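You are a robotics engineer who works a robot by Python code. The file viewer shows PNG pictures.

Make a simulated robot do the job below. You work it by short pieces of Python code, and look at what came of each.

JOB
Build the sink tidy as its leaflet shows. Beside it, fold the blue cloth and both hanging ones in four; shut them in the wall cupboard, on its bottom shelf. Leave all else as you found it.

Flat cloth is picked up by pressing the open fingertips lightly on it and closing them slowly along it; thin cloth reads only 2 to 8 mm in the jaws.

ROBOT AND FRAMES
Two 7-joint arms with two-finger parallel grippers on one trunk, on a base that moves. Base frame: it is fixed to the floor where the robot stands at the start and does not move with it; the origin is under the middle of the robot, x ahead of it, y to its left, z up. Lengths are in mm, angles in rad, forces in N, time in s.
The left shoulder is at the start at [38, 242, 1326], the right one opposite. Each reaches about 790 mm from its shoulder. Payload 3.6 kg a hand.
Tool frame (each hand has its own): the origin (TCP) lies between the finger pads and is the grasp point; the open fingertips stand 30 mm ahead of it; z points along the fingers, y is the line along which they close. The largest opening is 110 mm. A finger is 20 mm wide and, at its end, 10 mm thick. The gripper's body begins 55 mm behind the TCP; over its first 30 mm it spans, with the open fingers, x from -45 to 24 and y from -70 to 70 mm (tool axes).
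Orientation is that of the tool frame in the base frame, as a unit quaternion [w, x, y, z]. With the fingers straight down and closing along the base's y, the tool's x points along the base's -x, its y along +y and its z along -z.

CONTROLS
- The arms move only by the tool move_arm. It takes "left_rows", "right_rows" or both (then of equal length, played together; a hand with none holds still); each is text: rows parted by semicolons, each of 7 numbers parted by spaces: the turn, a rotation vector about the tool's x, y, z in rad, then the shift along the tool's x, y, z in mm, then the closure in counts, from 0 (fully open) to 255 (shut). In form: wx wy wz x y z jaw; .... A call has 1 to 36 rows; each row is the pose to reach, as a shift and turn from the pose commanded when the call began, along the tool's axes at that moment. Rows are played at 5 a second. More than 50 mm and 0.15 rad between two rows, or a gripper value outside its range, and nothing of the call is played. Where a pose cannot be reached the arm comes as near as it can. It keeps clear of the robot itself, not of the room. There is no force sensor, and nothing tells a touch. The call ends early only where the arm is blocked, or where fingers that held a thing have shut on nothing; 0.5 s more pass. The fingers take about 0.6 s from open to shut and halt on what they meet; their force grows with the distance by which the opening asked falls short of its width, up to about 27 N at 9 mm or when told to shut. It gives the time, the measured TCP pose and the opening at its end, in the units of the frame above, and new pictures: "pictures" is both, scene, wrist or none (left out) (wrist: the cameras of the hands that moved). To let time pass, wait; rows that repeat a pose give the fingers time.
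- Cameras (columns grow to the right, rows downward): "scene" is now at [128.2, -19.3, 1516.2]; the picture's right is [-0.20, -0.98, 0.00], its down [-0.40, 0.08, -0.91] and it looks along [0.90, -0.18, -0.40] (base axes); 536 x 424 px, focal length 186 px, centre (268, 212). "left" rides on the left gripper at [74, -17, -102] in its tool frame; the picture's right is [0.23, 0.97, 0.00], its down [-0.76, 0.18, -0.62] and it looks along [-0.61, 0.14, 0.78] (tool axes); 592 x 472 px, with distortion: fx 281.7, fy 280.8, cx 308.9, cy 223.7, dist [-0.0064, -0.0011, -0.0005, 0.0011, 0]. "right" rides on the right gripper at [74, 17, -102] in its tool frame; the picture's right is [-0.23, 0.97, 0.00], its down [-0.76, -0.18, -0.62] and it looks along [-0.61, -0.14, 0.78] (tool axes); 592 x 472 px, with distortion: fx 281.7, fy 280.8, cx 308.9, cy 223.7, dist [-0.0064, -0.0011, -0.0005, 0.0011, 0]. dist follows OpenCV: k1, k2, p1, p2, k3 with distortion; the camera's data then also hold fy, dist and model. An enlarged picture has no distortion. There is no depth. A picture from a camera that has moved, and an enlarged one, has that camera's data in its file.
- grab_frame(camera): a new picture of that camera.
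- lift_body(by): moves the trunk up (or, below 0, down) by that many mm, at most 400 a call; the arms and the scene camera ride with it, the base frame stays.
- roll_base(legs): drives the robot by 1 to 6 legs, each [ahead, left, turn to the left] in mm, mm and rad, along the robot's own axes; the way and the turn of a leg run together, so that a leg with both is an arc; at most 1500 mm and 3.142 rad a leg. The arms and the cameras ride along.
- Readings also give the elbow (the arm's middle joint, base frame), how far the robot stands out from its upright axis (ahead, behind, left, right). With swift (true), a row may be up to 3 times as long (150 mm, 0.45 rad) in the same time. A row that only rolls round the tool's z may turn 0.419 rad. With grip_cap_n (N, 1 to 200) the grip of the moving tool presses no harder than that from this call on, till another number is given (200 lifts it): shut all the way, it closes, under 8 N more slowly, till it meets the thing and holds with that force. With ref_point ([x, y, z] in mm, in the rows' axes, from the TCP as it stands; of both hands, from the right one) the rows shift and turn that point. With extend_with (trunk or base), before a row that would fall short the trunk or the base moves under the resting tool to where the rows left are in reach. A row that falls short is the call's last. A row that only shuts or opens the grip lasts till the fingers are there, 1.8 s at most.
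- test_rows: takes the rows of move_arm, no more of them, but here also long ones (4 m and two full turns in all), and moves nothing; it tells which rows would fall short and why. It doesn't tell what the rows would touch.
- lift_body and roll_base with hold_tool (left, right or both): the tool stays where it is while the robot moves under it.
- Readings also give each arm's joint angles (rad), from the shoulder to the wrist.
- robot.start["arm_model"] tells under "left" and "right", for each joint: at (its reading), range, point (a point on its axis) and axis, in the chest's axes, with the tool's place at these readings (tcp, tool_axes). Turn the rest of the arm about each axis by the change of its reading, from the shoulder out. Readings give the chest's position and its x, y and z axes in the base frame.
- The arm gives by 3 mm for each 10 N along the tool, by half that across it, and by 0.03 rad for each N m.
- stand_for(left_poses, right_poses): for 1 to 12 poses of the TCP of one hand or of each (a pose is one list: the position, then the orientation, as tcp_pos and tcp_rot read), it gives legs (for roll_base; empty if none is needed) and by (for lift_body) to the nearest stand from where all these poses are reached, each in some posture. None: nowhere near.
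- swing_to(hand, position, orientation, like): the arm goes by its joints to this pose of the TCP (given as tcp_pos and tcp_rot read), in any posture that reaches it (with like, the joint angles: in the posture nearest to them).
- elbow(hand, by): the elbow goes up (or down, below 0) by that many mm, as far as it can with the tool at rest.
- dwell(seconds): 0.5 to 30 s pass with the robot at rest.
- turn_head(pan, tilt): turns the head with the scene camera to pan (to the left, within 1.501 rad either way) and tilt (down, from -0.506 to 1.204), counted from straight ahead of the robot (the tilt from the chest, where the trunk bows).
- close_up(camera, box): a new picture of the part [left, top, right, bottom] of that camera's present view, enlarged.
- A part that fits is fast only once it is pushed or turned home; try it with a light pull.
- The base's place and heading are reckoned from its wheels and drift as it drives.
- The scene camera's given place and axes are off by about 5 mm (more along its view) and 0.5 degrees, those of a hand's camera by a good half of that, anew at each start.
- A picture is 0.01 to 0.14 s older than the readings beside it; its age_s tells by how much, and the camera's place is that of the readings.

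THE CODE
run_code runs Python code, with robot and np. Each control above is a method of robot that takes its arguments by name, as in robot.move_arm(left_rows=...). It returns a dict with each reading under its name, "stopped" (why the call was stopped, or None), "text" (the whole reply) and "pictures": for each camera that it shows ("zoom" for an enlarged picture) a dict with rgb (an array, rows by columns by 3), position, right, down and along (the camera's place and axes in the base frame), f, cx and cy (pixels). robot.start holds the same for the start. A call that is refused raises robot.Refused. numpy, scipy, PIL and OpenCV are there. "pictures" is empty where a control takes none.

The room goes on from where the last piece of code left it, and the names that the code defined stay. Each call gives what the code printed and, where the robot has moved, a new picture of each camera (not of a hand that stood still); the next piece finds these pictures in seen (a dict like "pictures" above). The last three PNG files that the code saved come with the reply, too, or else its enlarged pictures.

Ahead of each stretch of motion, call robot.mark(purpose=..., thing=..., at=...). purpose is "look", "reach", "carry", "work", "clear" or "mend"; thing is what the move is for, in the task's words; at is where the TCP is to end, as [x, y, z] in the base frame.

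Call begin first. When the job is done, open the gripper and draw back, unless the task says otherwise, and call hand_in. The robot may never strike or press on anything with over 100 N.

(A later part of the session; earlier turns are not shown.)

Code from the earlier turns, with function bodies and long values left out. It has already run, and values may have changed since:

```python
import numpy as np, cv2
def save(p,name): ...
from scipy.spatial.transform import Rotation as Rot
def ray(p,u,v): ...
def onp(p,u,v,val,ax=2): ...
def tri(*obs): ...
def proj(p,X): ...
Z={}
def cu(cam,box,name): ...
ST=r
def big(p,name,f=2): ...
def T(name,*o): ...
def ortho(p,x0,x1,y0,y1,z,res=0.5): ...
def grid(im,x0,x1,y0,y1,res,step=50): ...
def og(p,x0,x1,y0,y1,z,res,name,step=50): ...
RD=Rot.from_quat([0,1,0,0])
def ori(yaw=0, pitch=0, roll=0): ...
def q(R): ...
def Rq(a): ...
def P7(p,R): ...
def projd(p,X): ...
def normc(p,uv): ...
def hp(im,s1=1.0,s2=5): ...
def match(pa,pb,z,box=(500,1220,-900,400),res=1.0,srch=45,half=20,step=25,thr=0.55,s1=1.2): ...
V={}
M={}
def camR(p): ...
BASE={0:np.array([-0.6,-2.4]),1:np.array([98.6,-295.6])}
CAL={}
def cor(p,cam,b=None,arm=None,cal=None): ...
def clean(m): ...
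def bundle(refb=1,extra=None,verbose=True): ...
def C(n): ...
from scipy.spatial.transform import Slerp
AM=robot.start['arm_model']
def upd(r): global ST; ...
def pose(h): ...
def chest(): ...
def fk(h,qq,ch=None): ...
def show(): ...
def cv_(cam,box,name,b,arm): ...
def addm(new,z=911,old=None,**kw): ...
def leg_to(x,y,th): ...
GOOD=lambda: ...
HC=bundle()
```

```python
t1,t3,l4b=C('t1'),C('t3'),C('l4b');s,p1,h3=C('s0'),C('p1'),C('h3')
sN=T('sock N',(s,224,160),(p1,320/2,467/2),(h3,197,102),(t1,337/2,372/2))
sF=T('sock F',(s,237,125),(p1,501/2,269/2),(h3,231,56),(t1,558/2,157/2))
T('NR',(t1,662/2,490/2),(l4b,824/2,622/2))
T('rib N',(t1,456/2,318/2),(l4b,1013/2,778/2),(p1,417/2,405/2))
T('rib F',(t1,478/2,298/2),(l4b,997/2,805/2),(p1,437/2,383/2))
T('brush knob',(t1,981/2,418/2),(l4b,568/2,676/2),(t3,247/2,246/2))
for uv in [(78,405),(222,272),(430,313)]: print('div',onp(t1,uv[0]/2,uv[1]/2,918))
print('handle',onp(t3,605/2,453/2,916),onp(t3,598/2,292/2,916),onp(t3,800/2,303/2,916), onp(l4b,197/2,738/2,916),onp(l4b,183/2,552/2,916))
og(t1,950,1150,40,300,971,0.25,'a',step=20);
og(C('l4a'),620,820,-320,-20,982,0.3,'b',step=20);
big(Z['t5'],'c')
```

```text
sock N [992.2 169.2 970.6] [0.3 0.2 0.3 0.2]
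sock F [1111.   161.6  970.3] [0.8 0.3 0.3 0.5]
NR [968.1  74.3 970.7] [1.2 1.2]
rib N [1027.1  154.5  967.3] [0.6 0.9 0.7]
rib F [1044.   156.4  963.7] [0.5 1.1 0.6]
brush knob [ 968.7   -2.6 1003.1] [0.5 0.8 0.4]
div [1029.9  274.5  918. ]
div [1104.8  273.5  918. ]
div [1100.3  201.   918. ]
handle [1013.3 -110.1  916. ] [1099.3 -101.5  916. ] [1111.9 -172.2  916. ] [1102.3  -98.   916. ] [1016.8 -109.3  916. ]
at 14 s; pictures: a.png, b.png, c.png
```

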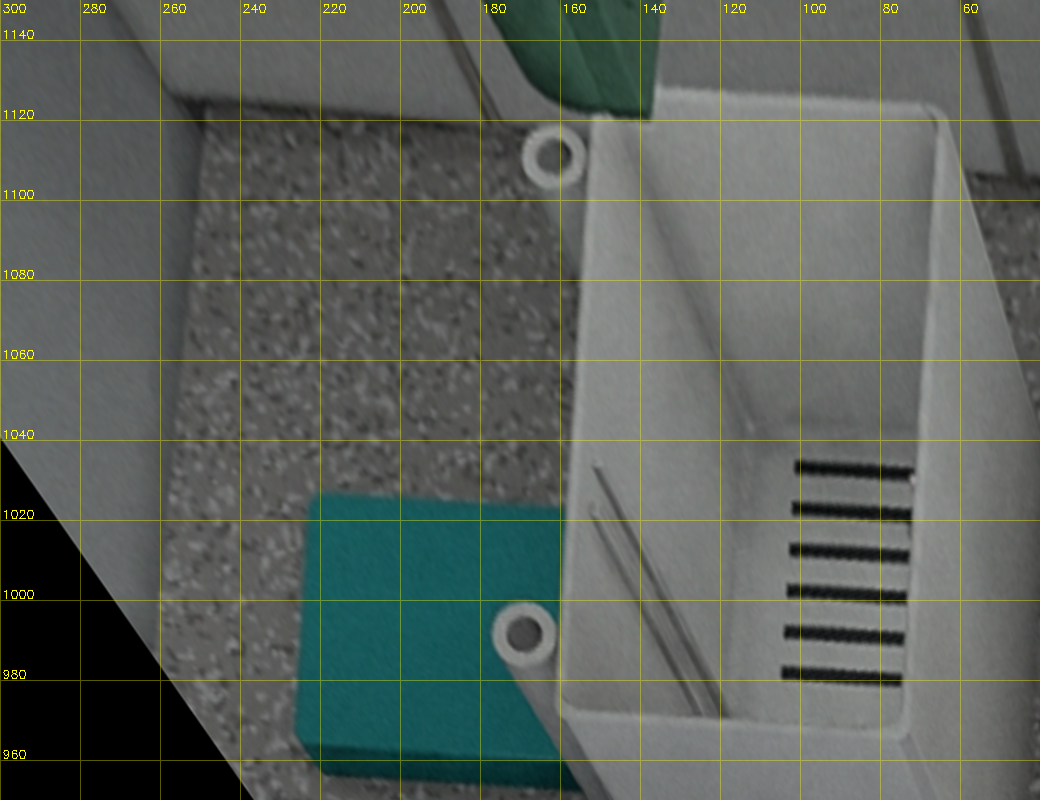

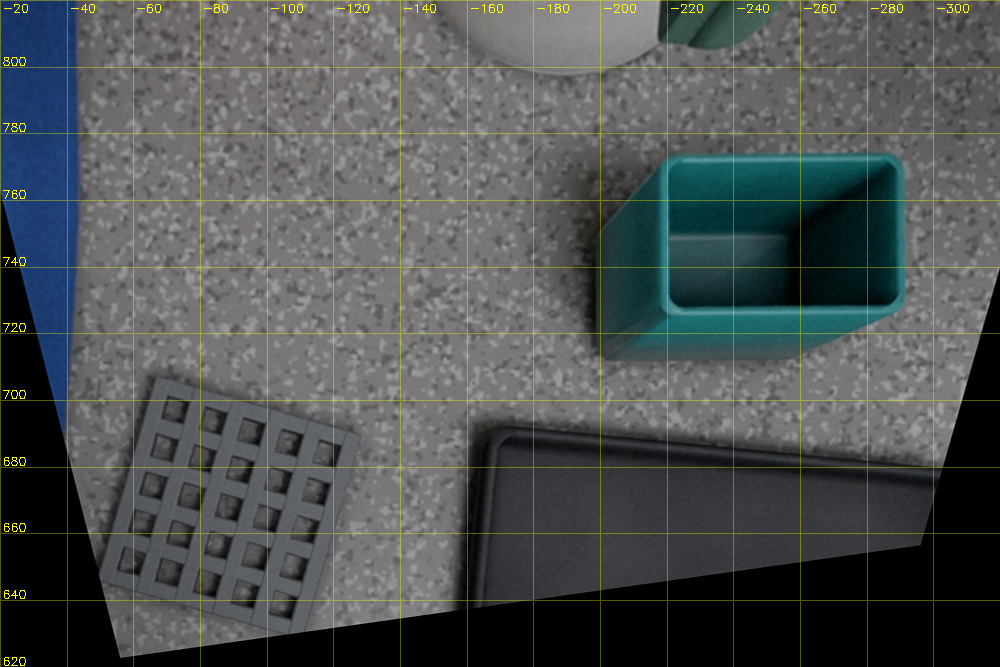

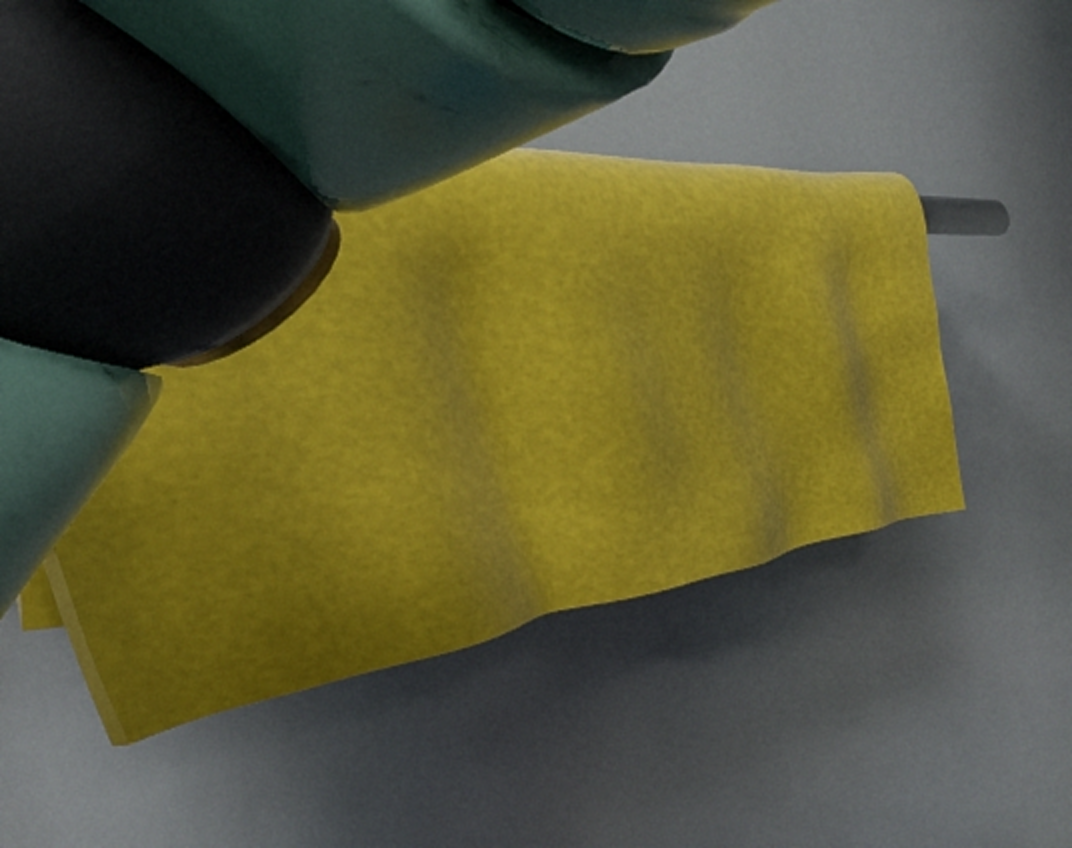

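```python
JAW={'left':0.,'right':0.}
def cnt(w): return float(np.clip(255*(1-w/110),0,255))
def plan(h,wps,v=200.,w=0.6,rnd=40.,n=None,ease=True,start=None):
    # wps: (pos, Rot or None, opening or None); returns absolute rows
    p0,R0=pose(h) if start is None else start[:2]
    Ps=[p0];Rs=[R0];Js=[JAW[h] if start is None else start[2]]
    for wp in wps:
        Ps.append(np.array(wp[0],float) if wp[0] is not None else Ps[-1]);Rs.append(wp[1] if len(wp)>1 and wp[1] is not None else Rs[-1]);Js.append(cnt(wp[2]) if len(wp)>2 and wp[2] is not None else Js[-1])
    Ps=np.array(Ps);ts=[0]
    for i in range(1,len(Ps)):
        vv=wps[i-1][3] if len(wps[i-1])>3 else v
        ts.append(ts[-1]+max(np.linalg.norm(Ps[i]-Ps[i-1])/vv,(Rs[i-1].inv()*Rs[i]).magnitude()/w,abs(Js[i]-Js[i-1])/400,1e-3))
    ts=np.array(ts);Tt=ts[-1];sl=Slerp(ts,Rot.concatenate(Rs))
    def pos(t):
        p=np.array([np.interp(t,ts,Ps[:,k]) for k in range(3)])
        for i in range(1,len(Ps)-1):
            va=(Ps[i]-Ps[i-1])/(ts[i]-ts[i-1]);vb=(Ps[i+1]-Ps[i])/(ts[i+1]-ts[i])
            d=min(rnd/max(np.linalg.norm(va),np.linalg.norm(vb),1e-6),(ts[i]-ts[i-1])/2,(ts[i+1]-ts[i])/2)
            if d>0 and abs(t-ts[i])<d: p=p+(vb-va)*(d-abs(t-ts[i]))**2/(4*d)
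        return p
    ta=min(0.4,Tt) if ease else 0
    N=max(1,int(np.ceil((Tt+ta)/0.2))) if n is None else n
    tt=np.arange(1,N+1)/N*(Tt+ta)
    if ta>0: tt=np.where(tt<ta,tt**2/(2*ta),np.where(tt>Tt,Tt-(Tt+ta-tt)**2/(2*ta),tt-ta/2))
    tt=np.clip(tt,0,Tt)
    return [(pos(t),sl(t),float(np.interp(t,ts,Js))) for t in tt]
def rowtxt(h,rows,ref=None):
    p0,R0=pose(h) if ref is None else ref
    return '; '.join(' '.join('%.4f'%x for x in (R0.inv()*R).as_rotvec())+' '+' '.join('%.2f'%x for x in R0.inv().apply(p-p0))+' %d'%round(j) for p,R,j in rows)
CMD={}
def ref(h):
    p,R=pose(h)
    if h in CMD and np.linalg.norm(CMD[h][0]-p)<12 and (CMD[h][1].inv()*R).magnitude()<0.05: return CMD[h]
    return p,R
def play(L=None,R=None,**kw):
    rows={h:x for h,x in(('left',L),('right',R)) if x}
    N=max(len(x) for x in rows.values())
    for h in rows: rows[h]=list(rows[h])+[rows[h][-1]]*(N-len(rows[h]))
    k=int(np.ceil(N/36));sz=int(np.ceil(N/k))
    for i in range(0,N,sz):
        a={h+'_rows':rowtxt(h,x[i:i+sz],ref(h)) for h,x in rows.items()}
        r=upd(robot.move_arm(**a,**kw))
        bad=False
        for h,x in rows.items():
            e=x[i:i+sz][-1];CMD[h]=e[:2];JAW[h]=round(e[2]);p,Rr=pose(h);d=p-e[0];da=(e[1].inv()*Rr).magnitude()
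            if np.linalg.norm(d)>3 or da>0.02: print('off',h,d,round(da,3))
            if r.get('stopped') or np.linalg.norm(d)>12: CMD.pop(h);bad=True
        if bad: print(r['text'][-500:]);return r
    return r
def go(h,wps,cap=None,**kw):
    rows=plan(h,wps,start=(*ref(h),JAW[h]),**kw);e={} if cap is None else {'grip_cap_n':cap}
    return play(**{'L' if h=='left' else 'R':rows},**e)
def grip(h,w,cap=None):
    e={} if cap is None else {'grip_cap_n':cap}
    r=upd(robot.move_arm(**{h+'_rows':'0 0 0 0 0 0 %d'%round(cnt(w))},**e));JAW[h]=round(cnt(w));print(h,'width',ST[h+'_gripper_width']);return r
def test(h,wps,**kw):
    rows=plan(h,wps,**kw)
    if len(rows)>36: rows=[rows[int(i)] for i in np.linspace(0,len(rows)-1,36)]
    r=robot.test_rows(**{h+'_rows':rowtxt(h,rows)});print(r['text']);return r
Rb=ori(-3.7,35);Gb=np.array([1030,113.1,965.])
r=test('left',[([780,90,1130],ori(-4,20)),(Gb+[-45,3,75],Rb),(Gb,Rb),(Gb+[0,0,60],Rb),([740,40,1040],ori(-30,35)),([646,-238,1020],ori(-95,35)),([646,-238,968],ori(-95,35))])
print(r.keys())
```

```text
left hand would fall short: row 24, 25, 26, 27 (row 24: joint 4 at its end (1 is at the shoulder); short by 22.0 mm and 0.07 rad; another posture of the arm reaches the last pose; with extend_with the robot looks for a place from which the rows are in reach)
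dict_keys(['stopped', 'text', 'left hand would fall short', 'pictures'])
at 14 s; pictures: scene
```

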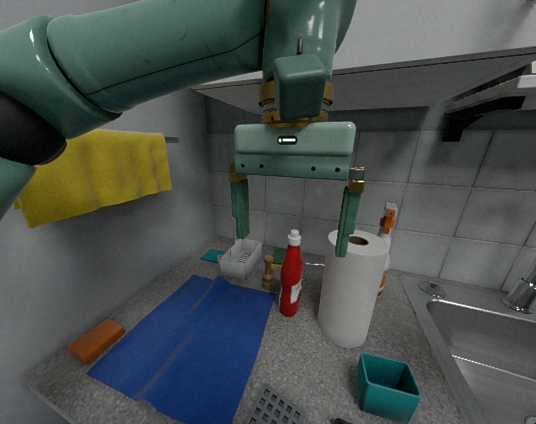

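```python
def jac(h,qq,ch=None):
    m=AM[h];cp,cR=chest() if ch is None else ch
    Rm=np.eye(3);t=np.zeros(3);pts=[];axs=[]
    for i in range(7):
        pt=np.array(m['point'][i]);ax=np.array(m['axis'][i]);ax=ax/np.linalg.norm(ax)
        pts.append(Rm@pt+t);axs.append(Rm@ax)
        Ri=cv2.Rodrigues(ax*(qq[i]-m['at'][i]))[0];t=t+Rm@(pt-Ri@pt);Rm=Rm@Ri
    pts.append(Rm@np.array(m['tcp'])+t);pts=np.array(pts)@cR.T+cp;axs=np.array(axs)@cR.T
    J=np.r_[np.cross(axs,pts[7]-pts[:7]).T/200,axs.T]
    return pts,cR@Rm@np.array(m['tool_axes']).T,J
def ik(h,p,R,q0,ch=None,it=40):
    qq=np.array(q0,float);lo,hi=np.array(AM[h]['range']).T;Rm=R.as_matrix()
    for _ in range(it):
        pts,Rt,J=jac(h,qq,ch);e=np.r_[(p-pts[7])/200,Rot.from_matrix(Rm@Rt.T).as_rotvec()]
        if np.linalg.norm(e)<1e-3: break
        ec=e*min(1,0.4/np.linalg.norm(e));W=np.ones(7)
        for _ in range(2):
            dq=W*(J.T@np.linalg.solve((J*W)@J.T+1e-3*np.eye(6),ec));W=np.where(((qq+dq<lo+.02)&(dq<0))|((qq+dq>hi-.02)&(dq>0)),0,W)
        qq=np.clip(qq+dq*W,lo+.02,hi-.02)
    return qq,np.linalg.norm(e)
RA=np.radians(-5.2);EX=np.array([np.cos(RA),np.sin(RA),0]);EY=np.array([-np.sin(RA),np.cos(RA),0]);EZ=np.array([0,0,1.])
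def room(p): p=np.asarray(p,float);return np.stack([p@EX,p@EY,p[...,2]],-1)
def unroom(u,v,z): return u*EX+v*EY+z*EZ
print(room([1229.8,318.1,909]),room([829.4,-360.3,1419.8]),room([648.8,321.2,1329.9]),room([663.3,282.4,1203.2]),room([788,-310,1530]),room([957.1,331.2,1335.5]))
t5=C('t5');print(room(T('y near',(C('s0'),20,161),(C('h2'),197,380),(t5,126/2,744/2))),room(T('y far',(C('s0'),130,52),(t5,965/2,509/2))))
for uv in [(116,336),(200,328),(300,319),(400,309)]: print(room(onp(C('S0'),*uv,912)))
print(room(onp(C('H2'),45,206,1419.8)))
BOX={'counter':([575,-2000,0],[1200,430,912]),'wall':([-900,428,0],[1300,900,2500]),'back':([1196,-2000,0],[1500,900,2500]),'cupboard':([857,-285,1419],[1200,225,2200]),'rail':([250,340,1180],[960,430,1335]),'ledge':([1050,-800,1380],[1200,-330,1750])}
CYL={'bottle':([906,-79],35,1133),'roll':([886,-206],57,1139),'spray':([1030,-305],45,1175),'brush':([968,-3],19,1016),'tap':([1080,-520],60,1230)}
def sd(X):
    out={};U=room(X)
    for k,(a,b) in BOX.items():
        d=np.maximum(np.array(a)-U,U-np.array(b));out[k]=np.linalg.norm(np.maximum(d,0),axis=-1)+np.minimum(d.max(-1),0)
    for k,(c,r,zt) in CYL.items():
        d=np.stack([np.linalg.norm(X[...,:2]-c,axis=-1)-r,X[...,2]-zt],-1);out[k]=np.linalg.norm(np.maximum(d,0),axis=-1)+np.minimum(d.max(-1),0)
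    return out
def spheres(h,pts,Rt,wd=110):
    S=[];N=[]
    for a,b,r0,r1,nm in((1,3,55,50,'upper'),(3,5,48,45,'fore'),(5,6,48,42,'wrist')):
        for t in np.linspace(0,1,7): S.append(np.r_[pts[a]*(1-t)+pts[b]*t,r0*(1-t)+r1*t]);N.append(nm)
    sg=-1 if h=='left' else 1
    L=[([x,y,-70],16,'body') for x in(-29,8) for y in(-58,-30,0,30,58)]+[([0,0,-110],40,'flange'),([80,17*sg,-112],27,'cam')]+[([0,s_*(wd/2+8),z],11,'finger') for s_ in(-1,1) for z in(19,0,-20,-40)]
    for c,r,nm in L: S.append(np.r_[pts[7]+Rt@np.array(c,float),r]);N.append(nm)
    return np.array(S),N
def clear(h,qq,ch=None,wd=110,skip=()):
    pts,Rt,_=jac(h,qq,ch);S,N=spheres(h,pts,Rt,wd);o={}
    for k,d in sd(S[:,:3]).items():
        if k in skip: continue
        d=d-S[:,3]
        if k=='counter': d=np.where(np.array(N)=='finger',99,d)
        i=d.argmin();o[k]=(round(d[i]),N[i])
    return o
def sim(h,rows,q0=None,ch=None,every=3,lim=35):
    qq=np.array(ST[h+'_joint angles'] if q0 is None else q0)
    for i,(p,R,j) in enumerate(rows):
        qq,e=ik(h,p,R,qq,ch);c={k:v for k,v in clear(h,qq,ch,110*(1-j/255)).items() if v[0]<lim}
        if i%every==0 or i==len(rows)-1 or e>0.01 or any(v[0]<12 for v in c.values()): print(i,p.round(),'el',jac(h,qq,ch)[0][3].round(),np.round(qq,2).tolist(),'ERR %.3f'%e if e>0.01 else '',c)
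    return qq
W=[([780,90,1130],ori(-4,20)),(Gb+[-45,3,75],Rb),(Gb,Rb),(Gb+[0,0,45],Rb),([810,75,1010],ori(-22,35)),([735,-40,1010],ori(-65,35)),([665,-170,1010],ori(-95,35)),([646,-238,1000],ori(-95,35)),([646,-238,968],ori(-95,35))]
sim('left',plan('left',W));test('left',W);
```

```text
[1195.9  428.3  909. ] [ 858.6 -283.6 1419.8] [ 617.   378.7 1329.9] [ 635.   341.4 1203.2] [ 812.9 -237.3 1530. ] [ 923.1  416.6 1335.5]
y near [ 670.8  284.6 1198.9] [0.7 0.7 0.3]
y far [ 922.6  252.5 1206.3] [0.4 0.4]
[ 642.3  344.2 1198.9] [ 896.   335.  1206.3]
[580.7 420.9 912. ]
[577.5 161.6 912. ]
[ 571.4 -179.3  912. ]
[ 568.4 -563.   912. ]
[ 863.8  218.8 1419.8]
0 [ 724.  -78. 1232.] el [ 635.  186. 1338.] [2.6, 0.43, -1.65, 1.62, -1.62, 2.23, -2.7]  {}
2 [ 743.  -23. 1198.] el [ 627.  244. 1313.] [2.58, 0.63, -1.67, 1.83, -1.71, 2.13, -2.66]  {'rail': (-10, 'upper')}
3 [ 753.    9. 1179.] el [ 618.  275. 1296.] [2.56, 0.75, -1.7, 1.93, -1.77, 2.07, -2.66]  {'rail': (-40, 'upper')}
4 [ 764.   41. 1159.] el [ 606.  304. 1276.] [2.55, 0.87, -1.73, 2.02, -1.84, 2.02, -2.67]  {'wall': (20, 'upper'), 'rail': (-68, 'upper')}
5 [ 776.   72. 1140.] el [ 592.  329. 1255.] [2.54, 0.98, -1.77, 2.08, -1.92, 1.96, -2.68]  {'wall': (-3, 'upper'), 'rail': (-91, 'upper')}
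6 [ 799.   90. 1123.] el [ 589.  340. 1239.] [2.5, 1.03, -1.8, 2.09, -1.99, 1.88, -2.7]  {'wall': (-14, 'upper'), 'rail': (-88, 'upper')}
7 [ 833.   97. 1107.] el [ 597.  338. 1230.] [2.43, 1.03, -1.82, 2.03, -2.04, 1.78, -2.7]  {'wall': (-13, 'upper'), 'rail': (-89, 'upper')}
8 [ 868.  101. 1091.] el [ 608.  334. 1221.] [2.36, 1.01, -1.84, 1.95, -2.09, 1.68, -2.7]  {'wall': (-9, 'upper'), 'rail': (-91, 'upper')}
9 [ 904.  106. 1076.] el [ 620.  327. 1212.] [2.29, 0.98, -1.84, 1.86, -2.12, 1.57, -2.7]  {'wall': (-4, 'upper'), 'rail': (-82, 'upper')}
10 [ 939.  110. 1060.] el [ 633.  319. 1203.] [2.22, 0.95, -1.84, 1.76, -2.14, 1.47, -2.7]  {'wall': (3, 'upper'), 'rail': (-73, 'upper')}
11 [ 972.  114. 1042.] el [ 646.  310. 1192.] [2.14, 0.91, -1.83, 1.66, -2.16, 1.36, -2.69]  {'wall': (11, 'upper'), 'rail': (-62, 'upper'), 'brush': (26, 'finger')}
12 [ 999.  115. 1016.] el [ 660.  298. 1178.] [2.06, 0.86, -1.83, 1.56, -2.17, 1.26, -2.69]  {'wall': (21, 'upper'), 'rail': (-48, 'upper'), 'brush': (31, 'finger')}
13 [1019.  114.  983.] el [ 673.  285. 1162.] [1.98, 0.81, -1.83, 1.46, -2.16, 1.18, -2.68]  {'wall': (33, 'upper'), 'rail': (-32, 'upper'), 'brush': (30, 'finger')}
14 [1030.  113.  983.] el [ 679.  278. 1161.] [1.97, 0.78, -1.82, 1.4, -2.14, 1.17, -2.71]  {'rail': (-31, 'upper'), 'brush': (32, 'body')}
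15 [1017.  111. 1009.] el [ 671.  285. 1174.] [2.03, 0.81, -1.82, 1.46, -2.13, 1.22, -2.73]  {'wall': (33, 'upper'), 'rail': (-44, 'upper'), 'brush': (32, 'finger')}
16 [ 980.  104. 1010.] el [ 653.  308. 1176.] [2.06, 0.9, -1.83, 1.65, -2.17, 1.24, -2.69]  {'wall': (12, 'upper'), 'rail': (-46, 'upper'), 'brush': (15, 'finger')}
17 [ 942.   98. 1010.] el [ 634.  327. 1176.] [2.09, 0.98, -1.84, 1.83, -2.2, 1.26, -2.66]  {'wall': (-5, 'upper'), 'rail': (-46, 'upper'), 'brush': (16, 'finger')}
18 [ 903.   91. 1010.] el [ 615.  343. 1174.] [2.12, 1.06, -1.85, 1.99, -2.22, 1.29, -2.64]  {'wall': (-19, 'upper'), 'rail': (-44, 'upper')}
19 [ 865.   84. 1010.] el [ 598.  356. 1172.] [2.14, 1.13, -1.85, 2.14, -2.24, 1.31, -2.62]  {'wall': (-31, 'upper'), 'rail': (-42, 'upper')}
20 [ 829.   77. 1010.] el [ 582.  366. 1169.] [2.16, 1.19, -1.85, 2.27, -2.25, 1.33, -2.62]  {'wall': (-39, 'upper'), 'rail': (-39, 'upper')}
21 [ 805.   64. 1010.] el [ 576.  370. 1167.] [2.17, 1.21, -1.84, 2.35, -2.23, 1.32, -2.65]  {'wall': (-43, 'upper'), 'rail': (-37, 'upper')}
22 [ 792.   47. 1010.] el [ 579.  368. 1168.] [2.17, 1.2, -1.83, 2.38, -2.17, 1.27, -2.71]  {'wall': (-41, 'upper'), 'rail': (-38, 'upper')}
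23 [ 780.   29. 1010.] el [ 584.  365. 1170.] [2.16, 1.18, -1.82, 2.39, -2.12, 1.23, -2.78]  {'wall': (-38, 'upper'), 'rail': (-40, 'upper')}
24 [ 768.   11. 1010.] el [ 591.  360. 1172.] [2.15, 1.16, -1.81, 2.4, -2.06, 1.19, -2.85]  {'wall': (-34, 'upper'), 'rail': (-42, 'upper')}
25 [ 757.   -7. 1010.] el [ 599.  354. 1174.] [2.14, 1.12, -1.8, 2.41, -2.0, 1.15, -2.93]  {'wall': (-29, 'upper'), 'rail': (-44, 'upper')}
26 [ 745.  -25. 1010.] el [ 603.  341. 1213.] [2.37, 1.04, -2.06, 2.41, -1.86, 0.95, -2.94]  {'wall': (-16, 'upper'), 'rail': (-83, 'upper')}
27 [ 732.  -47. 1010.] el [ 609.  317. 1253.] [2.53, 0.91, -2.24, 2.41, -1.71, 0.75, -2.97]  {'wall': (7, 'upper'), 'rail': (-81, 'upper')}
28 [ 717.  -74. 1010.] el [ 615.  280. 1294.] [2.64, 0.74, -2.36, 2.41, -1.57, 0.55, -2.97] ERR 0.013 {'rail': (-44, 'upper')}
29 [ 701. -103. 1010.] el [ 634.  281. 1269.] [2.49, 0.76, -2.16, 2.4, -1.69, 0.67, -2.97] ERR 0.107 {'rail': (-47, 'upper')}
30 [ 686. -132. 1010.] el [ 651.  283. 1239.] [2.33, 0.79, -1.95, 2.38, -1.83, 0.82, -2.97] ERR 0.271 {'rail': (-51, 'upper')}
31 [ 671. -161. 1009.] el [ 583.  154. 1388.] [2.88, 0.3, -2.14, 2.36, -1.22, 0.04, -2.97] ERR 0.368 {}
32 [ 658. -195. 1006.] el [ 697.  215. 1227.] [2.18, 0.55, -1.8, 2.29, -1.85, 0.85, -2.97] ERR 0.228 {'rail': (13, 'upper')}
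33 [ 648. -231.  999.] el [ 693.  136. 1281.] [2.35, 0.28, -1.98, 2.21, -1.57, 0.56, -2.97]  {}
35 [ 646. -238.  968.] el [ 701.  116. 1270.] [2.31, 0.21, -2.04, 2.2, -1.71, 0.49, -2.83]  {}
left hand would fall short: row 30, 31, 32, 33 (row 30: joint 7 at its end (1 is at the shoulder); short by 30.0 mm and 0.105 rad; another posture of the arm reaches the last pose; with extend_with the robot looks for a place from which the rows are in reach)
at 14 s; pictures: scene
```

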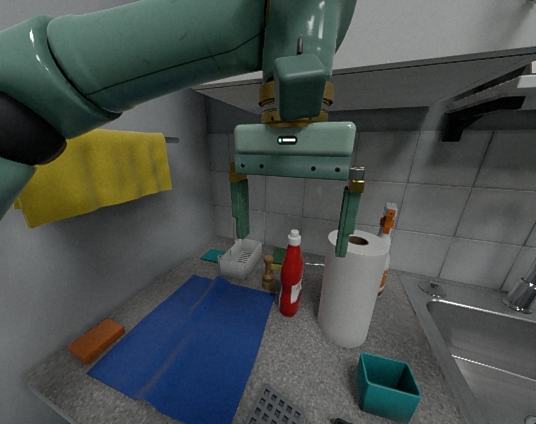

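```python
import time
rng=np.random.default_rng(0)
def chest_at(x,y,th,z):
    dz=1326.7-z;bow=0.0517+dz*(0.208-0.0517)/200;off=20+dz*56/200
    Rz=Rot.from_euler('z',th).as_matrix();return np.array([x,y,z])+Rz@np.array([off,0,0]),Rz@Rot.from_euler('y',bow).as_matrix()
def margin(h,qq):
    lo,hi=np.array(AM[h]['range']).T;return float(np.minimum(qq-lo,hi-qq).min())
def sols(h,p,R,ch=None,n=60,wd=110,skip=()):
    lo,hi=np.array(AM[h]['range']).T;out=[]
    for _ in range(n):
        qq,e=ik(h,np.array(p,float),R,rng.uniform(lo,hi),ch,it=35)
        if e<2e-3 and all(np.abs(qq-o[0]).max()>0.3 for o in out):
            c=clear(h,qq,ch,wd,skip);k=min(c,key=lambda k:c[k][0]);out.append((qq,c[k][0],k+':'+c[k][1]))
    return out
def ps(h,p,R,ch=None,cl=20,mg=0.15,**kw):
    o=[x for x in sols(h,p,R,ch,**kw) if x[1]>=cl and margin(h,x[0])>mg];o.sort(key=lambda x:x[0][0])
    for qq,c,k in o: print('  ',np.round(qq,2).tolist(),'el',jac(h,qq,ch)[0][3].round(),c,k,'mg %.2f'%margin(h,qq))
    return o
t0=time.time()
for roll in(0,180):
    print('roll',roll,'pick');ps('left',Gb,ori(-3.7,35,roll))
    print('place');ps('left',[646,-238,968],ori(-95,35,roll))
print(time.time()-t0)
```

```text
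roll 0 pick
   [1.37, 0.69, -0.89, 1.4, 1.35, -1.64, 1.03] el [ 681.  259. 1039.] 27 brush:body mg 1.09
place
   [1.35, 0.26, -1.19, 2.2, -2.44, 1.71, 2.84] el [ 713.  128. 1004.] 42 counter:upper mg 0.16
   [1.51, 0.31, -1.33, 2.2, 1.72, -1.49, 0.71] el [ 726.  141. 1049.] 75 counter:cam mg 0.32
   [2.39, 0.17, -2.11, 2.2, 1.69, -0.39, 0.53] el [ 690.  105. 1289.] 75 counter:cam mg 0.32
   [2.39, 0.17, -2.11, 2.2, -1.64, 0.38, -2.8] el [ 689.  104. 1291.] 75 counter:cam mg 0.20
   [2.62, 0.0, -2.3, 2.2, -0.66, 0.05, 2.8] el [ 644.   59. 1343.] 75 counter:cam mg 0.20
   [2.68, -0.06, -2.35, 2.2, -1.97, -0.09, -2.07] el [ 628.   43. 1354.] 75 counter:cam mg 0.22
roll 180 pick
   [1.36, 0.68, -0.86, 1.4, 1.34, -1.66, -2.12] el [ 681.  257. 1035.] 28 brush:body mg 0.88
   [1.66, 0.79, -1.4, 1.4, -2.43, 1.37, 0.3] el [ 680.  279. 1101.] 28 brush:body mg 0.44
place
   [1.46, 0.3, -1.29, 2.2, -2.33, 1.55, -0.2] el [ 723.  138. 1036.] 74 counter:upper mg 0.32
   [1.72, 0.34, -1.52, 2.2, 1.7, -1.23, -2.47] el [ 733.  149. 1107.] 81 counter:body mg 0.32
   [1.82, 0.34, -1.61, 2.2, -2.05, 1.11, 0.06] el [ 734.  149. 1136.] 81 counter:body mg 0.32
   [2.64, -0.02, -2.32, 2.2, 0.09, 0.04, -1.08] el [ 639.   54. 1347.] 81 counter:body mg 0.25
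   [2.67, -0.04, -2.34, 2.2, -2.18, -0.06, 1.26] el [ 632.   47. 1352.] 81 counter:body mg 0.23
1.3220477104187012
at 14 s; pictures: none, as the robot has not moved
```

```python
def simj(h,q0,q1,ch=None,n=10,lim=35,wd=110):
    for t in np.linspace(0,1,n+1):
        qq=np.array(q0)*(1-t)+np.array(q1)*t;pts,Rt,_=jac(h,qq,ch)
        print('%.1f'%t,pts[7].round(),'z',np.round(Rt[:,2],2).tolist(),'el',pts[3].round(),{k:v for k,v in clear(h,qq,ch,wd).items() if v[0]<lim})
ch=chest_at(315,-225,-0.087,1127)
Rb=ori(-3.7,35,180)
Pre=np.array([930,118,1065.])
o=ps('left',Pre,Rb,ch,n=150)
qs,_=ik('left',Pre,Rb,[1.6,0.85,-1.3,1.6,-2.3,1.4,0.3],ch);print(np.round(qs,2).tolist())
simj('left',ST['left_joint angles'],qs,ch)
W=[(Gb+[-30,2,45],Rb),(Gb,Rb),(Gb+[0,0,45],Rb),([810,80,1010],ori(-22,35,180)),([735,-40,1010],ori(-65,35,180)),([665,-170,1010],ori(-95,35,180)),([646,-238,1000],ori(-95,35,180)),([646,-238,968],ori(-95,35,180))]
sim('left',plan('left',W,start=(Pre,Rb,0)),qs,ch);
```

```text
[-0.19, 2.37, 0.19, 1.8, -1.41, 0.69, 0.4] el [ 564.  211. 1321.] 29 rail:upper mg 0.20
   [1.09, 0.68, -0.09, 1.8, 1.77, -2.57, -1.86] el [654. 183. 991.] 29 counter:upper mg 0.29
   [1.19, 0.94, -0.4, 1.8, 1.75, -2.17, -1.95] el [ 626.  237. 1038.] 46 brush:finger mg 0.70
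   [1.41, 1.12, -0.77, 1.8, 1.77, -1.87, -2.0] el [ 606.  265. 1087.] 31 rail:fore mg 0.71
[1.81, 1.21, -1.3, 1.8, -2.32, 1.62, 0.12]
0.0 [ 727. -178. 1237.] z [0.01, -0.01, -1.0] el [ 641.   86. 1342.] {}
0.1 [ 759. -161. 1225.] z [0.05, -0.07, -1.0] el [ 653.  109. 1320.] {}
0.2 [ 789. -141. 1210.] z [0.1, -0.13, -0.99] el [ 661.  131. 1296.] {'cupboard': (34, 'wrist')}
0.3 [ 818. -119. 1194.] z [0.16, -0.18, -0.97] el [ 665.  153. 1272.] {'cupboard': (27, 'wrist')}
0.4 [ 845.  -94. 1177.] z [0.22, -0.21, -0.95] el [ 665.  174. 1248.] {'cupboard': (32, 'wrist'), 'bottle': (34, 'finger')}
0.5 [ 869.  -66. 1158.] z [0.28, -0.22, -0.93] el [ 661.  194. 1224.] {'bottle': (16, 'finger')}
0.6 [ 890.  -35. 1139.] z [0.34, -0.22, -0.91] el [ 654.  213. 1202.] {'rail': (18, 'upper'), 'bottle': (27, 'finger')}
0.7 [ 907.   -0. 1119.] z [0.41, -0.2, -0.89] el [ 642.  231. 1181.] {'rail': (1, 'upper'), 'bottle': (13, 'finger')}
0.8 [ 919.   37. 1100.] z [0.47, -0.16, -0.87] el [ 628.  248. 1163.] {'rail': (-10, 'upper'), 'bottle': (20, 'finger')}
0.9 [ 927.   77. 1081.] z [0.52, -0.11, -0.85] el [ 610.  263. 1148.] {'rail': (-11, 'upper')}
1.0 [ 930.  118. 1065.] z [0.57, -0.04, -0.82] el [ 590.  277. 1135.] {'rail': (-4, 'upper')}
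0 [ 938.  118. 1059.] el [ 595.  274. 1133.] [1.8, 1.2, -1.3, 1.77, -2.33, 1.6, 0.12]  {'rail': (-2, 'upper')}
1 [ 960.  117. 1041.] el [ 609.  265. 1128.] [1.76, 1.14, -1.31, 1.69, -2.33, 1.54, 0.12]  {'rail': (6, 'upper'), 'brush': (27, 'finger')}
3 [1015.  114.  987.] el [ 644.  237. 1107.] [1.66, 1.0, -1.32, 1.44, -2.32, 1.37, 0.1]  {'brush': (29, 'finger')}
6 [ 984.  106. 1010.] el [ 624.  254. 1115.] [1.69, 1.08, -1.31, 1.59, -2.29, 1.42, 0.08]  {'rail': (22, 'upper'), 'brush': (18, 'finger')}
9 [ 868.   89. 1010.] el [ 542.  301. 1120.] [1.64, 1.39, -1.28, 2.08, -2.2, 1.4, 0.12]  {'wall': (30, 'upper'), 'rail': (8, 'fore')}
10 [ 831.   82. 1010.] el [ 514.  310. 1124.] [1.64, 1.48, -1.27, 2.21, -2.16, 1.38, 0.12]  {'wall': (23, 'upper'), 'rail': (4, 'fore')}
11 [ 806.   70. 1010.] el [ 499.  313. 1126.] [1.64, 1.53, -1.26, 2.29, -2.1, 1.35, 0.08]  {'wall': (21, 'upper'), 'rail': (1, 'fore')}
12 [ 792.   52. 1010.] el [ 498.  314. 1126.] [1.64, 1.53, -1.26, 2.33, -2.04, 1.32, -0.0]  {'wall': (21, 'upper'), 'rail': (2, 'fore')}
13 [ 781.   33. 1010.] el [ 502.  313. 1126.] [1.64, 1.52, -1.26, 2.36, -1.98, 1.3, -0.08]  {'wall': (21, 'upper'), 'rail': (2, 'fore')}
14 [ 769.   14. 1010.] el [ 508.  311. 1125.] [1.64, 1.5, -1.26, 2.38, -1.92, 1.29, -0.16]  {'wall': (22, 'upper'), 'rail': (4, 'fore')}
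15 [ 757.   -5. 1010.] el [ 516.  309. 1124.] [1.64, 1.47, -1.25, 2.4, -1.87, 1.29, -0.24]  {'wall': (23, 'upper'), 'rail': (6, 'fore')}
16 [ 745.  -24. 1010.] el [ 527.  306. 1123.] [1.64, 1.43, -1.25, 2.41, -1.83, 1.29, -0.32]  {'wall': (26, 'upper'), 'rail': (7, 'upper')}
17 [ 732.  -46. 1010.] el [ 543.  300. 1121.] [1.65, 1.38, -1.25, 2.43, -1.8, 1.3, -0.37]  {'wall': (30, 'upper'), 'rail': (9, 'upper')}
18 [ 718.  -72. 1010.] el [ 565.  291. 1119.] [1.65, 1.3, -1.25, 2.45, -1.79, 1.31, -0.39]  {'rail': (11, 'upper')}
21 [ 671. -161. 1010.] el [ 650.  231. 1112.] [1.68, 0.97, -1.28, 2.46, -1.8, 1.34, -0.42]  {}
24 [ 646. -238.  978.] el [ 707.  153. 1095.] [1.65, 0.66, -1.4, 2.43, -2.06, 1.3, -0.15]  {}
25 [ 646. -238.  968.] el [ 706.  153. 1089.] [1.63, 0.66, -1.42, 2.43, -2.09, 1.29, -0.15]  {}
at 14 s; pictures: none, as the robot has not moved
```

```python
for h,q0,p0 in(('left',[2.414,0.33,-1.733,1.382,-1.676,2.269,-2.889],[507.2,-215.8,1436.2]),('right',[2.532,0.761,-2.061,1.716,-1.628,2.07,-3.009],[507.9,-542.9,1367.9])):
    qq=q0
    for dz in range(0,201,20): qq,e=ik(h,np.array(p0)-[0,0,dz],RD,qq,chest_at(98.6,-295.6,-0.004,1326.7-dz))
    print(np.round(qq,2).tolist())
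ch=chest_at(315,-235,-0.087,1077)
Pre0=np.array([800,70,1080.]);R0_=ori(-4,25,180)
o=ps('left',Pre0,R0_,ch,n=200,cl=10)
qs,_=ik('left',Pre0,R0_,[1.7,1.4,-1.1,2.2,-2.2,1.7,0.2],ch);print(np.round(qs,2).tolist())
qq=ST['left_joint angles']
simj('left',qq,qs,ch)
sim('left',plan('left',[(Pre,Rb)]+W,start=(Pre0,R0_,0)),qs,ch);
```

```text
[2.58, 0.4, -1.61, 1.58, -1.66, 2.29, -2.71]
[2.81, 0.86, -2.07, 1.92, -1.58, 2.07, -2.92]
   [1.63, 1.2, -0.66, 2.15, 2.59, -2.57, -1.24] el [ 602.  267. 1071.] 46 rail:fore mg 0.27
   [1.97, 1.29, -1.07, 2.15, -2.34, 2.28, 0.03] el [ 578.  278. 1103.] 20 rail:fore mg 0.37
[1.98, 1.29, -1.08, 2.15, -2.34, 2.27, 0.04]
0.0 [ 745. -189. 1174.] z [-0.03, -0.0, -1.0] el [ 663.   75. 1283.] {}
0.1 [ 757. -167. 1166.] z [-0.01, -0.04, -1.0] el [ 670.  100. 1264.] {}
0.2 [ 768. -145. 1157.] z [0.02, -0.08, -1.0] el [ 673.  125. 1244.] {'roll': (21, 'finger')}
0.3 [ 778. -121. 1147.] z [0.05, -0.11, -0.99] el [ 673.  149. 1223.] {'roll': (5, 'finger')}
0.4 [ 787.  -97. 1137.] z [0.1, -0.13, -0.99] el [ 669.  172. 1202.] {'bottle': (33, 'finger'), 'roll': (20, 'finger')}
0.5 [ 795.  -71. 1126.] z [0.14, -0.15, -0.98] el [ 662.  194. 1182.] {'bottle': (1, 'finger')}
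0.6 [ 801.  -44. 1116.] z [0.2, -0.16, -0.97] el [ 651.  214. 1162.] {'rail': (20, 'upper'), 'bottle': (12, 'finger')}
0.7 [ 804.  -17. 1106.] z [0.25, -0.15, -0.96] el [ 637.  233. 1145.] {'rail': (12, 'upper')}
0.8 [ 806.   12. 1096.] z [0.31, -0.12, -0.94] el [ 619.  250. 1128.] {'rail': (12, 'upper')}
0.9 [ 804.   41. 1087.] z [0.37, -0.08, -0.93] el [ 599.  265. 1115.] {'rail': (19, 'upper')}
1.0 [ 800.   70. 1080.] z [0.42, -0.03, -0.91] el [ 577.  279. 1104.] {'rail': (19, 'fore')}
0 [ 809.   73. 1079.] el [ 578.  278. 1102.] [1.96, 1.29, -1.08, 2.12, -2.35, 2.24, 0.03]  {'rail': (20, 'fore')}
3 [ 911.  110. 1066.] el [ 600.  268. 1088.] [1.83, 1.22, -1.09, 1.84, -2.39, 1.91, -0.02]  {'rail': (31, 'fore')}
6 [1006.  115. 1000.] el [ 648.  235. 1062.] [1.69, 1.04, -1.11, 1.51, -2.42, 1.63, -0.04]  {'brush': (30, 'finger')}
9 [ 999.  108. 1010.] el [ 645.  237. 1065.] [1.7, 1.05, -1.1, 1.54, -2.39, 1.65, -0.08]  {'brush': (23, 'finger')}
12 [ 880.   91. 1010.] el [ 560.  288. 1069.] [1.61, 1.36, -1.02, 2.03, -2.21, 1.62, -0.02]  {}
15 [ 795.   57. 1010.] el [ 502.  304. 1082.] [1.58, 1.56, -0.97, 2.31, -1.96, 1.5, -0.09]  {'wall': (29, 'upper')}
18 [ 759.   -1. 1010.] el [ 520.  300. 1079.] [1.6, 1.5, -0.96, 2.38, -1.79, 1.47, -0.31]  {'wall': (32, 'upper')}
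21 [ 720.  -69. 1010.] el [ 571.  283. 1069.] [1.62, 1.32, -0.95, 2.44, -1.7, 1.51, -0.45]  {}
24 [ 672. -158. 1010.] el [ 663.  220. 1061.] [1.68, 0.96, -1.0, 2.47, -1.72, 1.55, -0.44]  {}
27 [ 646. -238.  978.] el [ 722.  139. 1049.] [1.69, 0.65, -1.17, 2.47, -1.97, 1.5, -0.17]  {}
28 [ 646. -238.  968.] el [ 721.  141. 1043.] [1.66, 0.65, -1.19, 2.48, -2.0, 1.48, -0.17]  {}
at 14 s; pictures: none, as the robot has not moved
```

```python
robot.mark(purpose='reach',thing='basket',at=[722,-195,1186])
upd(robot.roll_base(legs=[leg_to(312,-240,-0.085)]))
upd(robot.lift_body(by=-50));show()
BASE[3]=np.array(ST['robot x, y, heading'][:2])
Pre0=np.array([765,70,1110.]);R0_=ori(-4,15,180)
o=ps('left',Pre0,R0_,n=200,cl=10)
qs,_=ik('left',Pre0,R0_,[1.9,1.3,-0.9,2.2,-2.3,2.4,0.2]);print(np.round(qs,2).tolist())
simj('left',ST['left_joint angles'],qs)
```

```text
left [ 722.9 -196.2 1186.9] z [0.01, -0.004, -1.0] y [0.096, 0.995, -0.004] w 110.0 elbow [657.9, 73.1, 1288.0] q [2.66, 0.43, -1.58, 1.66, -1.62, 2.27, -2.65]
right [ 696.2 -522.4 1118.8] z [0.002, -0.0, -1.0] y [0.098, 0.995, 0.0] w 110.0 elbow [535.1, -741.9, 1210.9] q [2.58, 0.94, -1.66, 1.98, -1.83, 2.36, -2.91]
t 17.0 base [309.6, -242.6, -0.094] chest [406.0, -250.6, 1077.3] bow 0.266 trunk [-190.0, 573.0] out [460.0, 320.0, 400.0, 540.0] head [0.351, 0.353]
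   [0.39, 2.25, 0.26, 2.06, -1.41, 1.59, 0.1] el [ 470.  225. 1277.] 23 rail:upper mg 0.31
   [0.42, 2.33, 0.18, 2.06, 2.71, -1.51, -2.19] el [ 461.  211. 1293.] 38 rail:upper mg 0.16
[2.15, 1.26, -1.11, 2.06, -2.44, 2.68, -0.24]
0.0 [ 722. -196. 1188.] z [0.01, -0.01, -1.0] el [ 657.   73. 1288.] {}
0.1 [ 733. -172. 1184.] z [0.02, -0.03, -1.0] el [ 662.   97. 1272.] {}
0.2 [ 744. -146. 1179.] z [0.04, -0.05, -1.0] el [ 665.  120. 1255.] {}
0.3 [ 753. -121. 1173.] z [0.06, -0.07, -1.0] el [ 664.  142. 1237.] {'roll': (34, 'finger')}
0.4 [ 761.  -94. 1166.] z [0.09, -0.08, -0.99] el [ 661.  164. 1219.] {}
0.5 [ 767.  -67. 1157.] z [0.12, -0.09, -0.99] el [ 655.  184. 1201.] {'bottle': (32, 'finger')}
0.6 [ 771.  -40. 1148.] z [0.14, -0.09, -0.99] el [ 646.  204. 1183.] {'rail': (29, 'upper')}
0.7 [ 773.  -12. 1139.] z [0.17, -0.09, -0.98] el [ 634.  221. 1165.] {'rail': (14, 'upper')}
0.8 [ 773.   15. 1129.] z [0.2, -0.07, -0.98] el [ 620.  238. 1149.] {'rail': (6, 'upper')}
0.9 [ 770.   43. 1119.] z [0.23, -0.05, -0.97] el [ 603.  253. 1135.] {'rail': (6, 'upper')}
1.0 [ 765.   70. 1110.] z [0.26, -0.02, -0.97] el [ 584.  266. 1122.] {'rail': (12, 'upper')}
at 17 s; pictures: scene, right, left
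```

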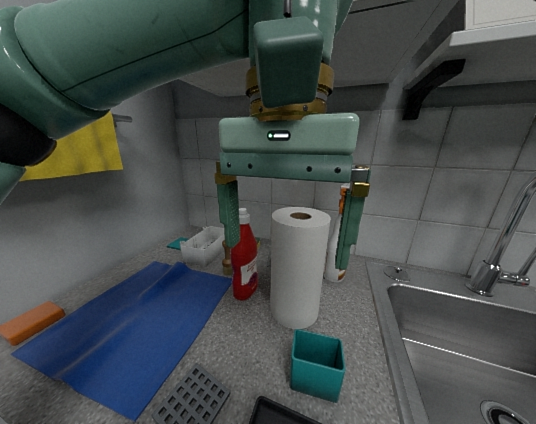

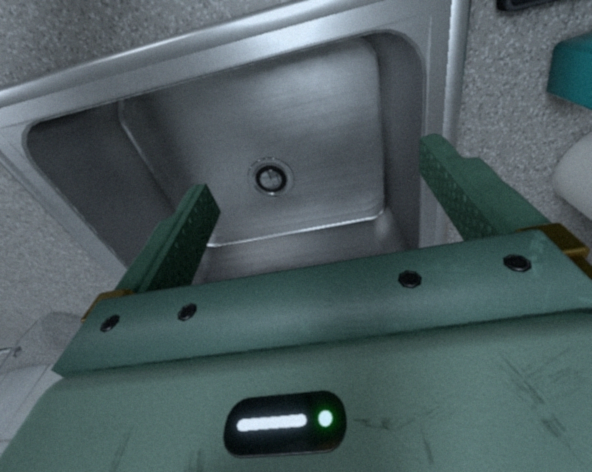

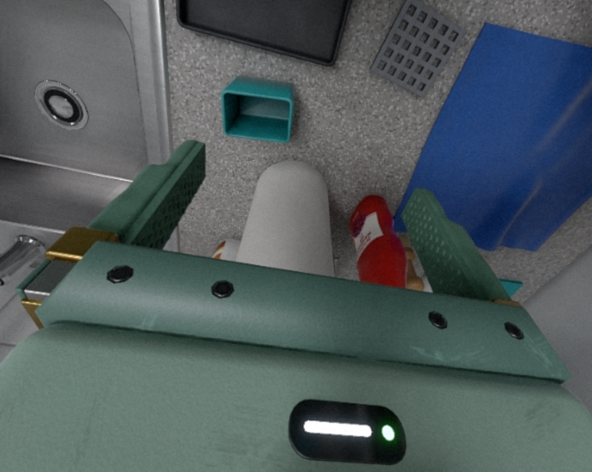

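```python
def pathclear(h,q0,q1,ch=None,n=12,wd=110,skip=()):
    b=(999,)
    for t in np.linspace(0,1,n+1)[1:]:
        c=clear(h,np.array(q0)*(1-t)+np.array(q1)*t,ch,wd,skip);k=min(c,key=lambda k:c[k][0])
        if c[k][0]<b[0]: b=(c[k][0],k,c[k][1],round(t,2))
    return b
res=[]
for x in(740,760,780):
  for y in(20,50,80):
    for z in(1030,1060):
      for pit in(15,25):
        for seed in([1.5,1.3,-0.7,2.2,-2.4,2.2,0.],[1.2,1.2,-0.4,2.2,-2.6,2.3,0.],[1.8,1.3,-1.,2.2,-2.2,2.0,0.]):
            qq,e=ik('left',np.array([x,y,z]),ori(-4,pit,180),seed)
            if e<2e-3 and margin('left',qq)>0.2: res.append((pathclear('left',ST['left_joint angles'],qq),(x,y,z,pit),np.round(qq,2).tolist(),jac('left',qq)[0][3].round()))
res.sort(key=lambda a:-a[0][0])
for a in res[:14]: print(a)
```

```text
((31, 'rail', 'upper', np.float64(0.67)), (740, 50, 1060, 15), [1.76, 1.28, -0.79, 2.28, -2.42, 2.62, -0.06], array([ 583.,  270., 1085.]))
((28, 'roll', 'finger', np.float64(0.33)), (740, 80, 1030, 15), [1.55, 1.43, -0.69, 2.31, -2.3, 2.38, -0.01], array([ 539.,  288., 1076.]))
((28, 'roll', 'finger', np.float64(0.33)), (740, 80, 1030, 15), [1.31, 1.37, -0.42, 2.31, -2.44, 2.54, -0.12], array([ 551.,  284., 1058.]))
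((28, 'rail', 'upper', np.float64(0.58)), (740, 80, 1060, 15), [1.72, 1.38, -0.76, 2.25, -2.38, 2.57, -0.14], array([ 554.,  283., 1084.]))
((26, 'roll', 'finger', np.float64(0.33)), (760, 50, 1060, 15), [1.77, 1.24, -0.83, 2.21, -2.47, 2.62, -0.09], array([ 594.,  265., 1084.]))
((25, 'roll', 'finger', np.float64(0.33)), (760, 80, 1060, 15), [1.74, 1.34, -0.8, 2.18, -2.43, 2.57, -0.17], array([ 568.,  277., 1083.]))
((24, 'roll', 'finger', np.float64(0.33)), (760, 20, 1030, 15), [1.67, 1.17, -0.81, 2.29, -2.48, 2.55, 0.07], array([ 613.,  254., 1068.]))
((24, 'roll', 'finger', np.float64(0.33)), (760, 50, 1030, 15), [1.5, 1.23, -0.62, 2.27, -2.57, 2.63, -0.11], array([ 593.,  265., 1055.]))
((24, 'roll', 'finger', np.float64(0.33)), (760, 80, 1060, 25), [1.34, 1.35, -0.36, 2.3, -2.48, 2.47, -0.1], array([ 556.,  282., 1059.]))
((23, 'roll', 'finger', np.float64(0.33)), (760, 20, 1030, 15), [1.89, 1.23, -1.07, 2.29, -2.3, 2.35, 0.21], array([ 599.,  262., 1093.]))
((23, 'roll', 'finger', np.float64(0.33)), (760, 50, 1030, 15), [1.63, 1.28, -0.78, 2.27, -2.42, 2.48, 0.01], array([ 584.,  270., 1070.]))
((22, 'rail', 'upper', np.float64(0.83)), (760, 20, 1060, 15), [1.98, 1.19, -1.07, 2.23, -2.31, 2.46, 0.13], array([ 606.,  256., 1106.]))
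((22, 'roll', 'finger', np.float64(0.33)), (760, 50, 1030, 15), [1.88, 1.33, -1.07, 2.27, -2.27, 2.32, 0.11], array([ 571.,  275., 1091.]))
((22, 'roll', 'finger', np.float64(0.33)), (760, 80, 1030, 15), [1.39, 1.32, -0.52, 2.24, -2.51, 2.56, -0.16], array([ 565.,  278., 1056.]))
at 17 s; pictures: none, as the robot has not moved
```

```python
def swing(h,p,R,like):
    qq,e=ik(h,np.array(p,float),R,like)
    r=upd(robot.swing_to(hand=h,position=[float(x) for x in p],orientation=q(R),like=[float(x) for x in qq]));CMD.pop(h,None);return r
robot.mark(purpose='reach',thing='basket',at=[740,65,1050])
swing('left',[740,65,1050],ori(-4,15,180),[1.7,1.33,-0.76,2.28,-2.4,2.55,-0.06]);show()
```

```text
left [ 740.2   64.7 1049.6] z [0.257, -0.021, -0.966] y [-0.073, -0.997, 0.003] w 110.0 elbow [564.0, 279.0, 1081.0] q [1.7, 1.35, -0.76, 2.29, -2.36, 2.53, -0.05]
right [ 697.3 -522.4 1117.8] z [-0.002, 0.0, -1.0] y [0.096, 0.995, -0.0] w 110.0 elbow [535.1, -741.9, 1210.9] q [2.58, 0.94, -1.66, 1.98, -1.83, 2.36, -2.91]
t 20.5 base [309.6, -242.6, -0.094] chest [406.7, -250.3, 1077.4] bow 0.266 trunk [-190.0, 573.0] out [460.0, 320.0, 610.0, 540.0] head [0.351, 0.353]
at 21 s; pictures: scene, left
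```

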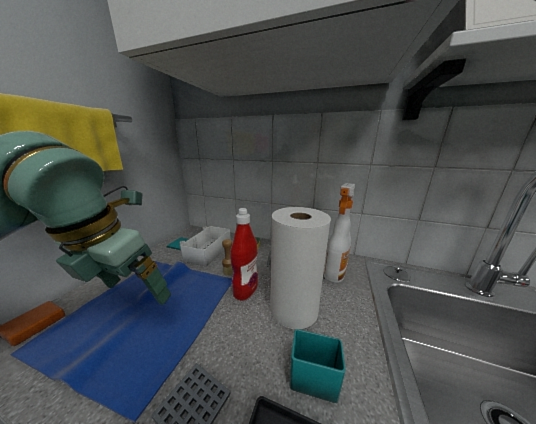

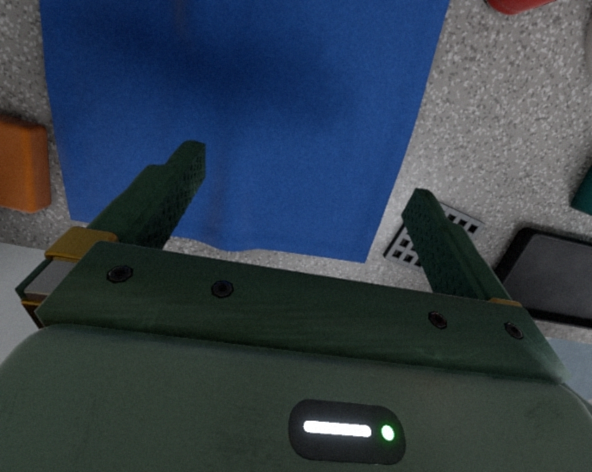

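```python
def spheres(h,pts,Rt,wd=110):
    S=[];N=[]
    for a,b,r0,r1,nm in((1,3,58,62,'upper'),(3,5,58,52,'fore'),(5,6,52,42,'wrist')):
        for t in np.linspace(0,1,7): S.append(np.r_[pts[a]*(1-t)+pts[b]*t,r0*(1-t)+r1*t]);N.append(nm)
    sg=-1 if h=='left' else 1
    L=[([x,y,-70],16,'body') for x in(-29,8) for y in(-58,-30,0,30,58)]+[([0,0,-110],40,'flange'),([80,17*sg,-112],27,'cam')]+[([0,s_*(wd/2+8),z],11,'finger') for s_ in(-1,1) for z in(19,0,-20,-40)]
    for c,r,nm in L: S.append(np.r_[pts[7]+Rt@np.array(c,float),r]);N.append(nm)
    return np.array(S),N
cv_('scene',[150,280,350,424],'u1',3,'s5');cv_('scene',[160,215,240,280],'u2',3,'s5');cv_('left',[400,0,592,200],'l5a',3,'L3')
addm(['u1','u2','l5a'],old=['s0','p3','l3a','l3b','t1','t2','l4a','r4a','q1','u1'],srch=20)
HC=bundle();print(HC)
def B(p,b):
    # world (calibrated) -> told frame of base state b
    c=CAL.get(('b',b),np.zeros(3));o=np.r_[BASE[b],0];return o+Rot.from_rotvec([0,0,-c[2]]).apply(np.array(p,float)-o-np.r_[c[:2],0])
print(B([1047,112,971],3))
Rb=ori(-3.7,25,180);Gb=B([1040,112.5,966],3)
W=[([870,105,1050],ori(-4,22,180)),(Gb+[-28,2,62],Rb)]
sim('left',plan('left',W));test('left',W+[(Gb,Rb)]);
```

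```text
('h', 0) [5.8] +- [2.7]
('c', 'scene') [-2.2 -2.5  9.2  8.9 12.8 -6.1] +- [1.  2.2 1.3 0.7 3.  1.2]
('b', 0) [ 0.2  1.4 -1.8] +- [1.  0.9 0.2]
('c', 'left') [-1.2 -1.8 -0.6  3.9 -1.1 -2.1] +- [1.3 1.6 2.2 2.5 2.9 3.3]
('c', 'right') [-0.2  1.5 -1.7 -0.4  6.7 -2.1] +- [1.7 1.9 2.3 3.1 3.3 3.4]
('b', 2) [ 0.7 -1.2  0. ] +- [1.4 1.4 1.5]
('b', 3) [ 0.5 -2.6 -0. ] +- [1.5 1.5 1.6]
rms 0.24891523232721183
910.7729024928394
[1046.5  114.6  971. ]
0 [ 750.   68. 1050.] el [ 566.  279. 1080.] [1.69, 1.34, -0.77, 2.26, -2.38, 2.51, -0.06]  {'rail': (29, 'fore')}
3 [ 855.   99. 1049.] el [ 600.  262. 1071.] [1.67, 1.23, -0.85, 1.93, -2.53, 2.33, -0.21]  {}
6 [ 972.  114. 1034.] el [ 663.  216. 1064.] [1.7, 0.98, -0.91, 1.47, -2.64, 2.13, -0.35]  {'brush': (24, 'finger')}
8 [1012.  117. 1028.] el [ 685.  193. 1066.] [1.72, 0.87, -0.92, 1.27, -2.66, 2.05, -0.41]  {}
every row is in reach
at 21 s; pictures: scene, 065_zoom.png, 066_zoom.png, 067_zoom.png
```

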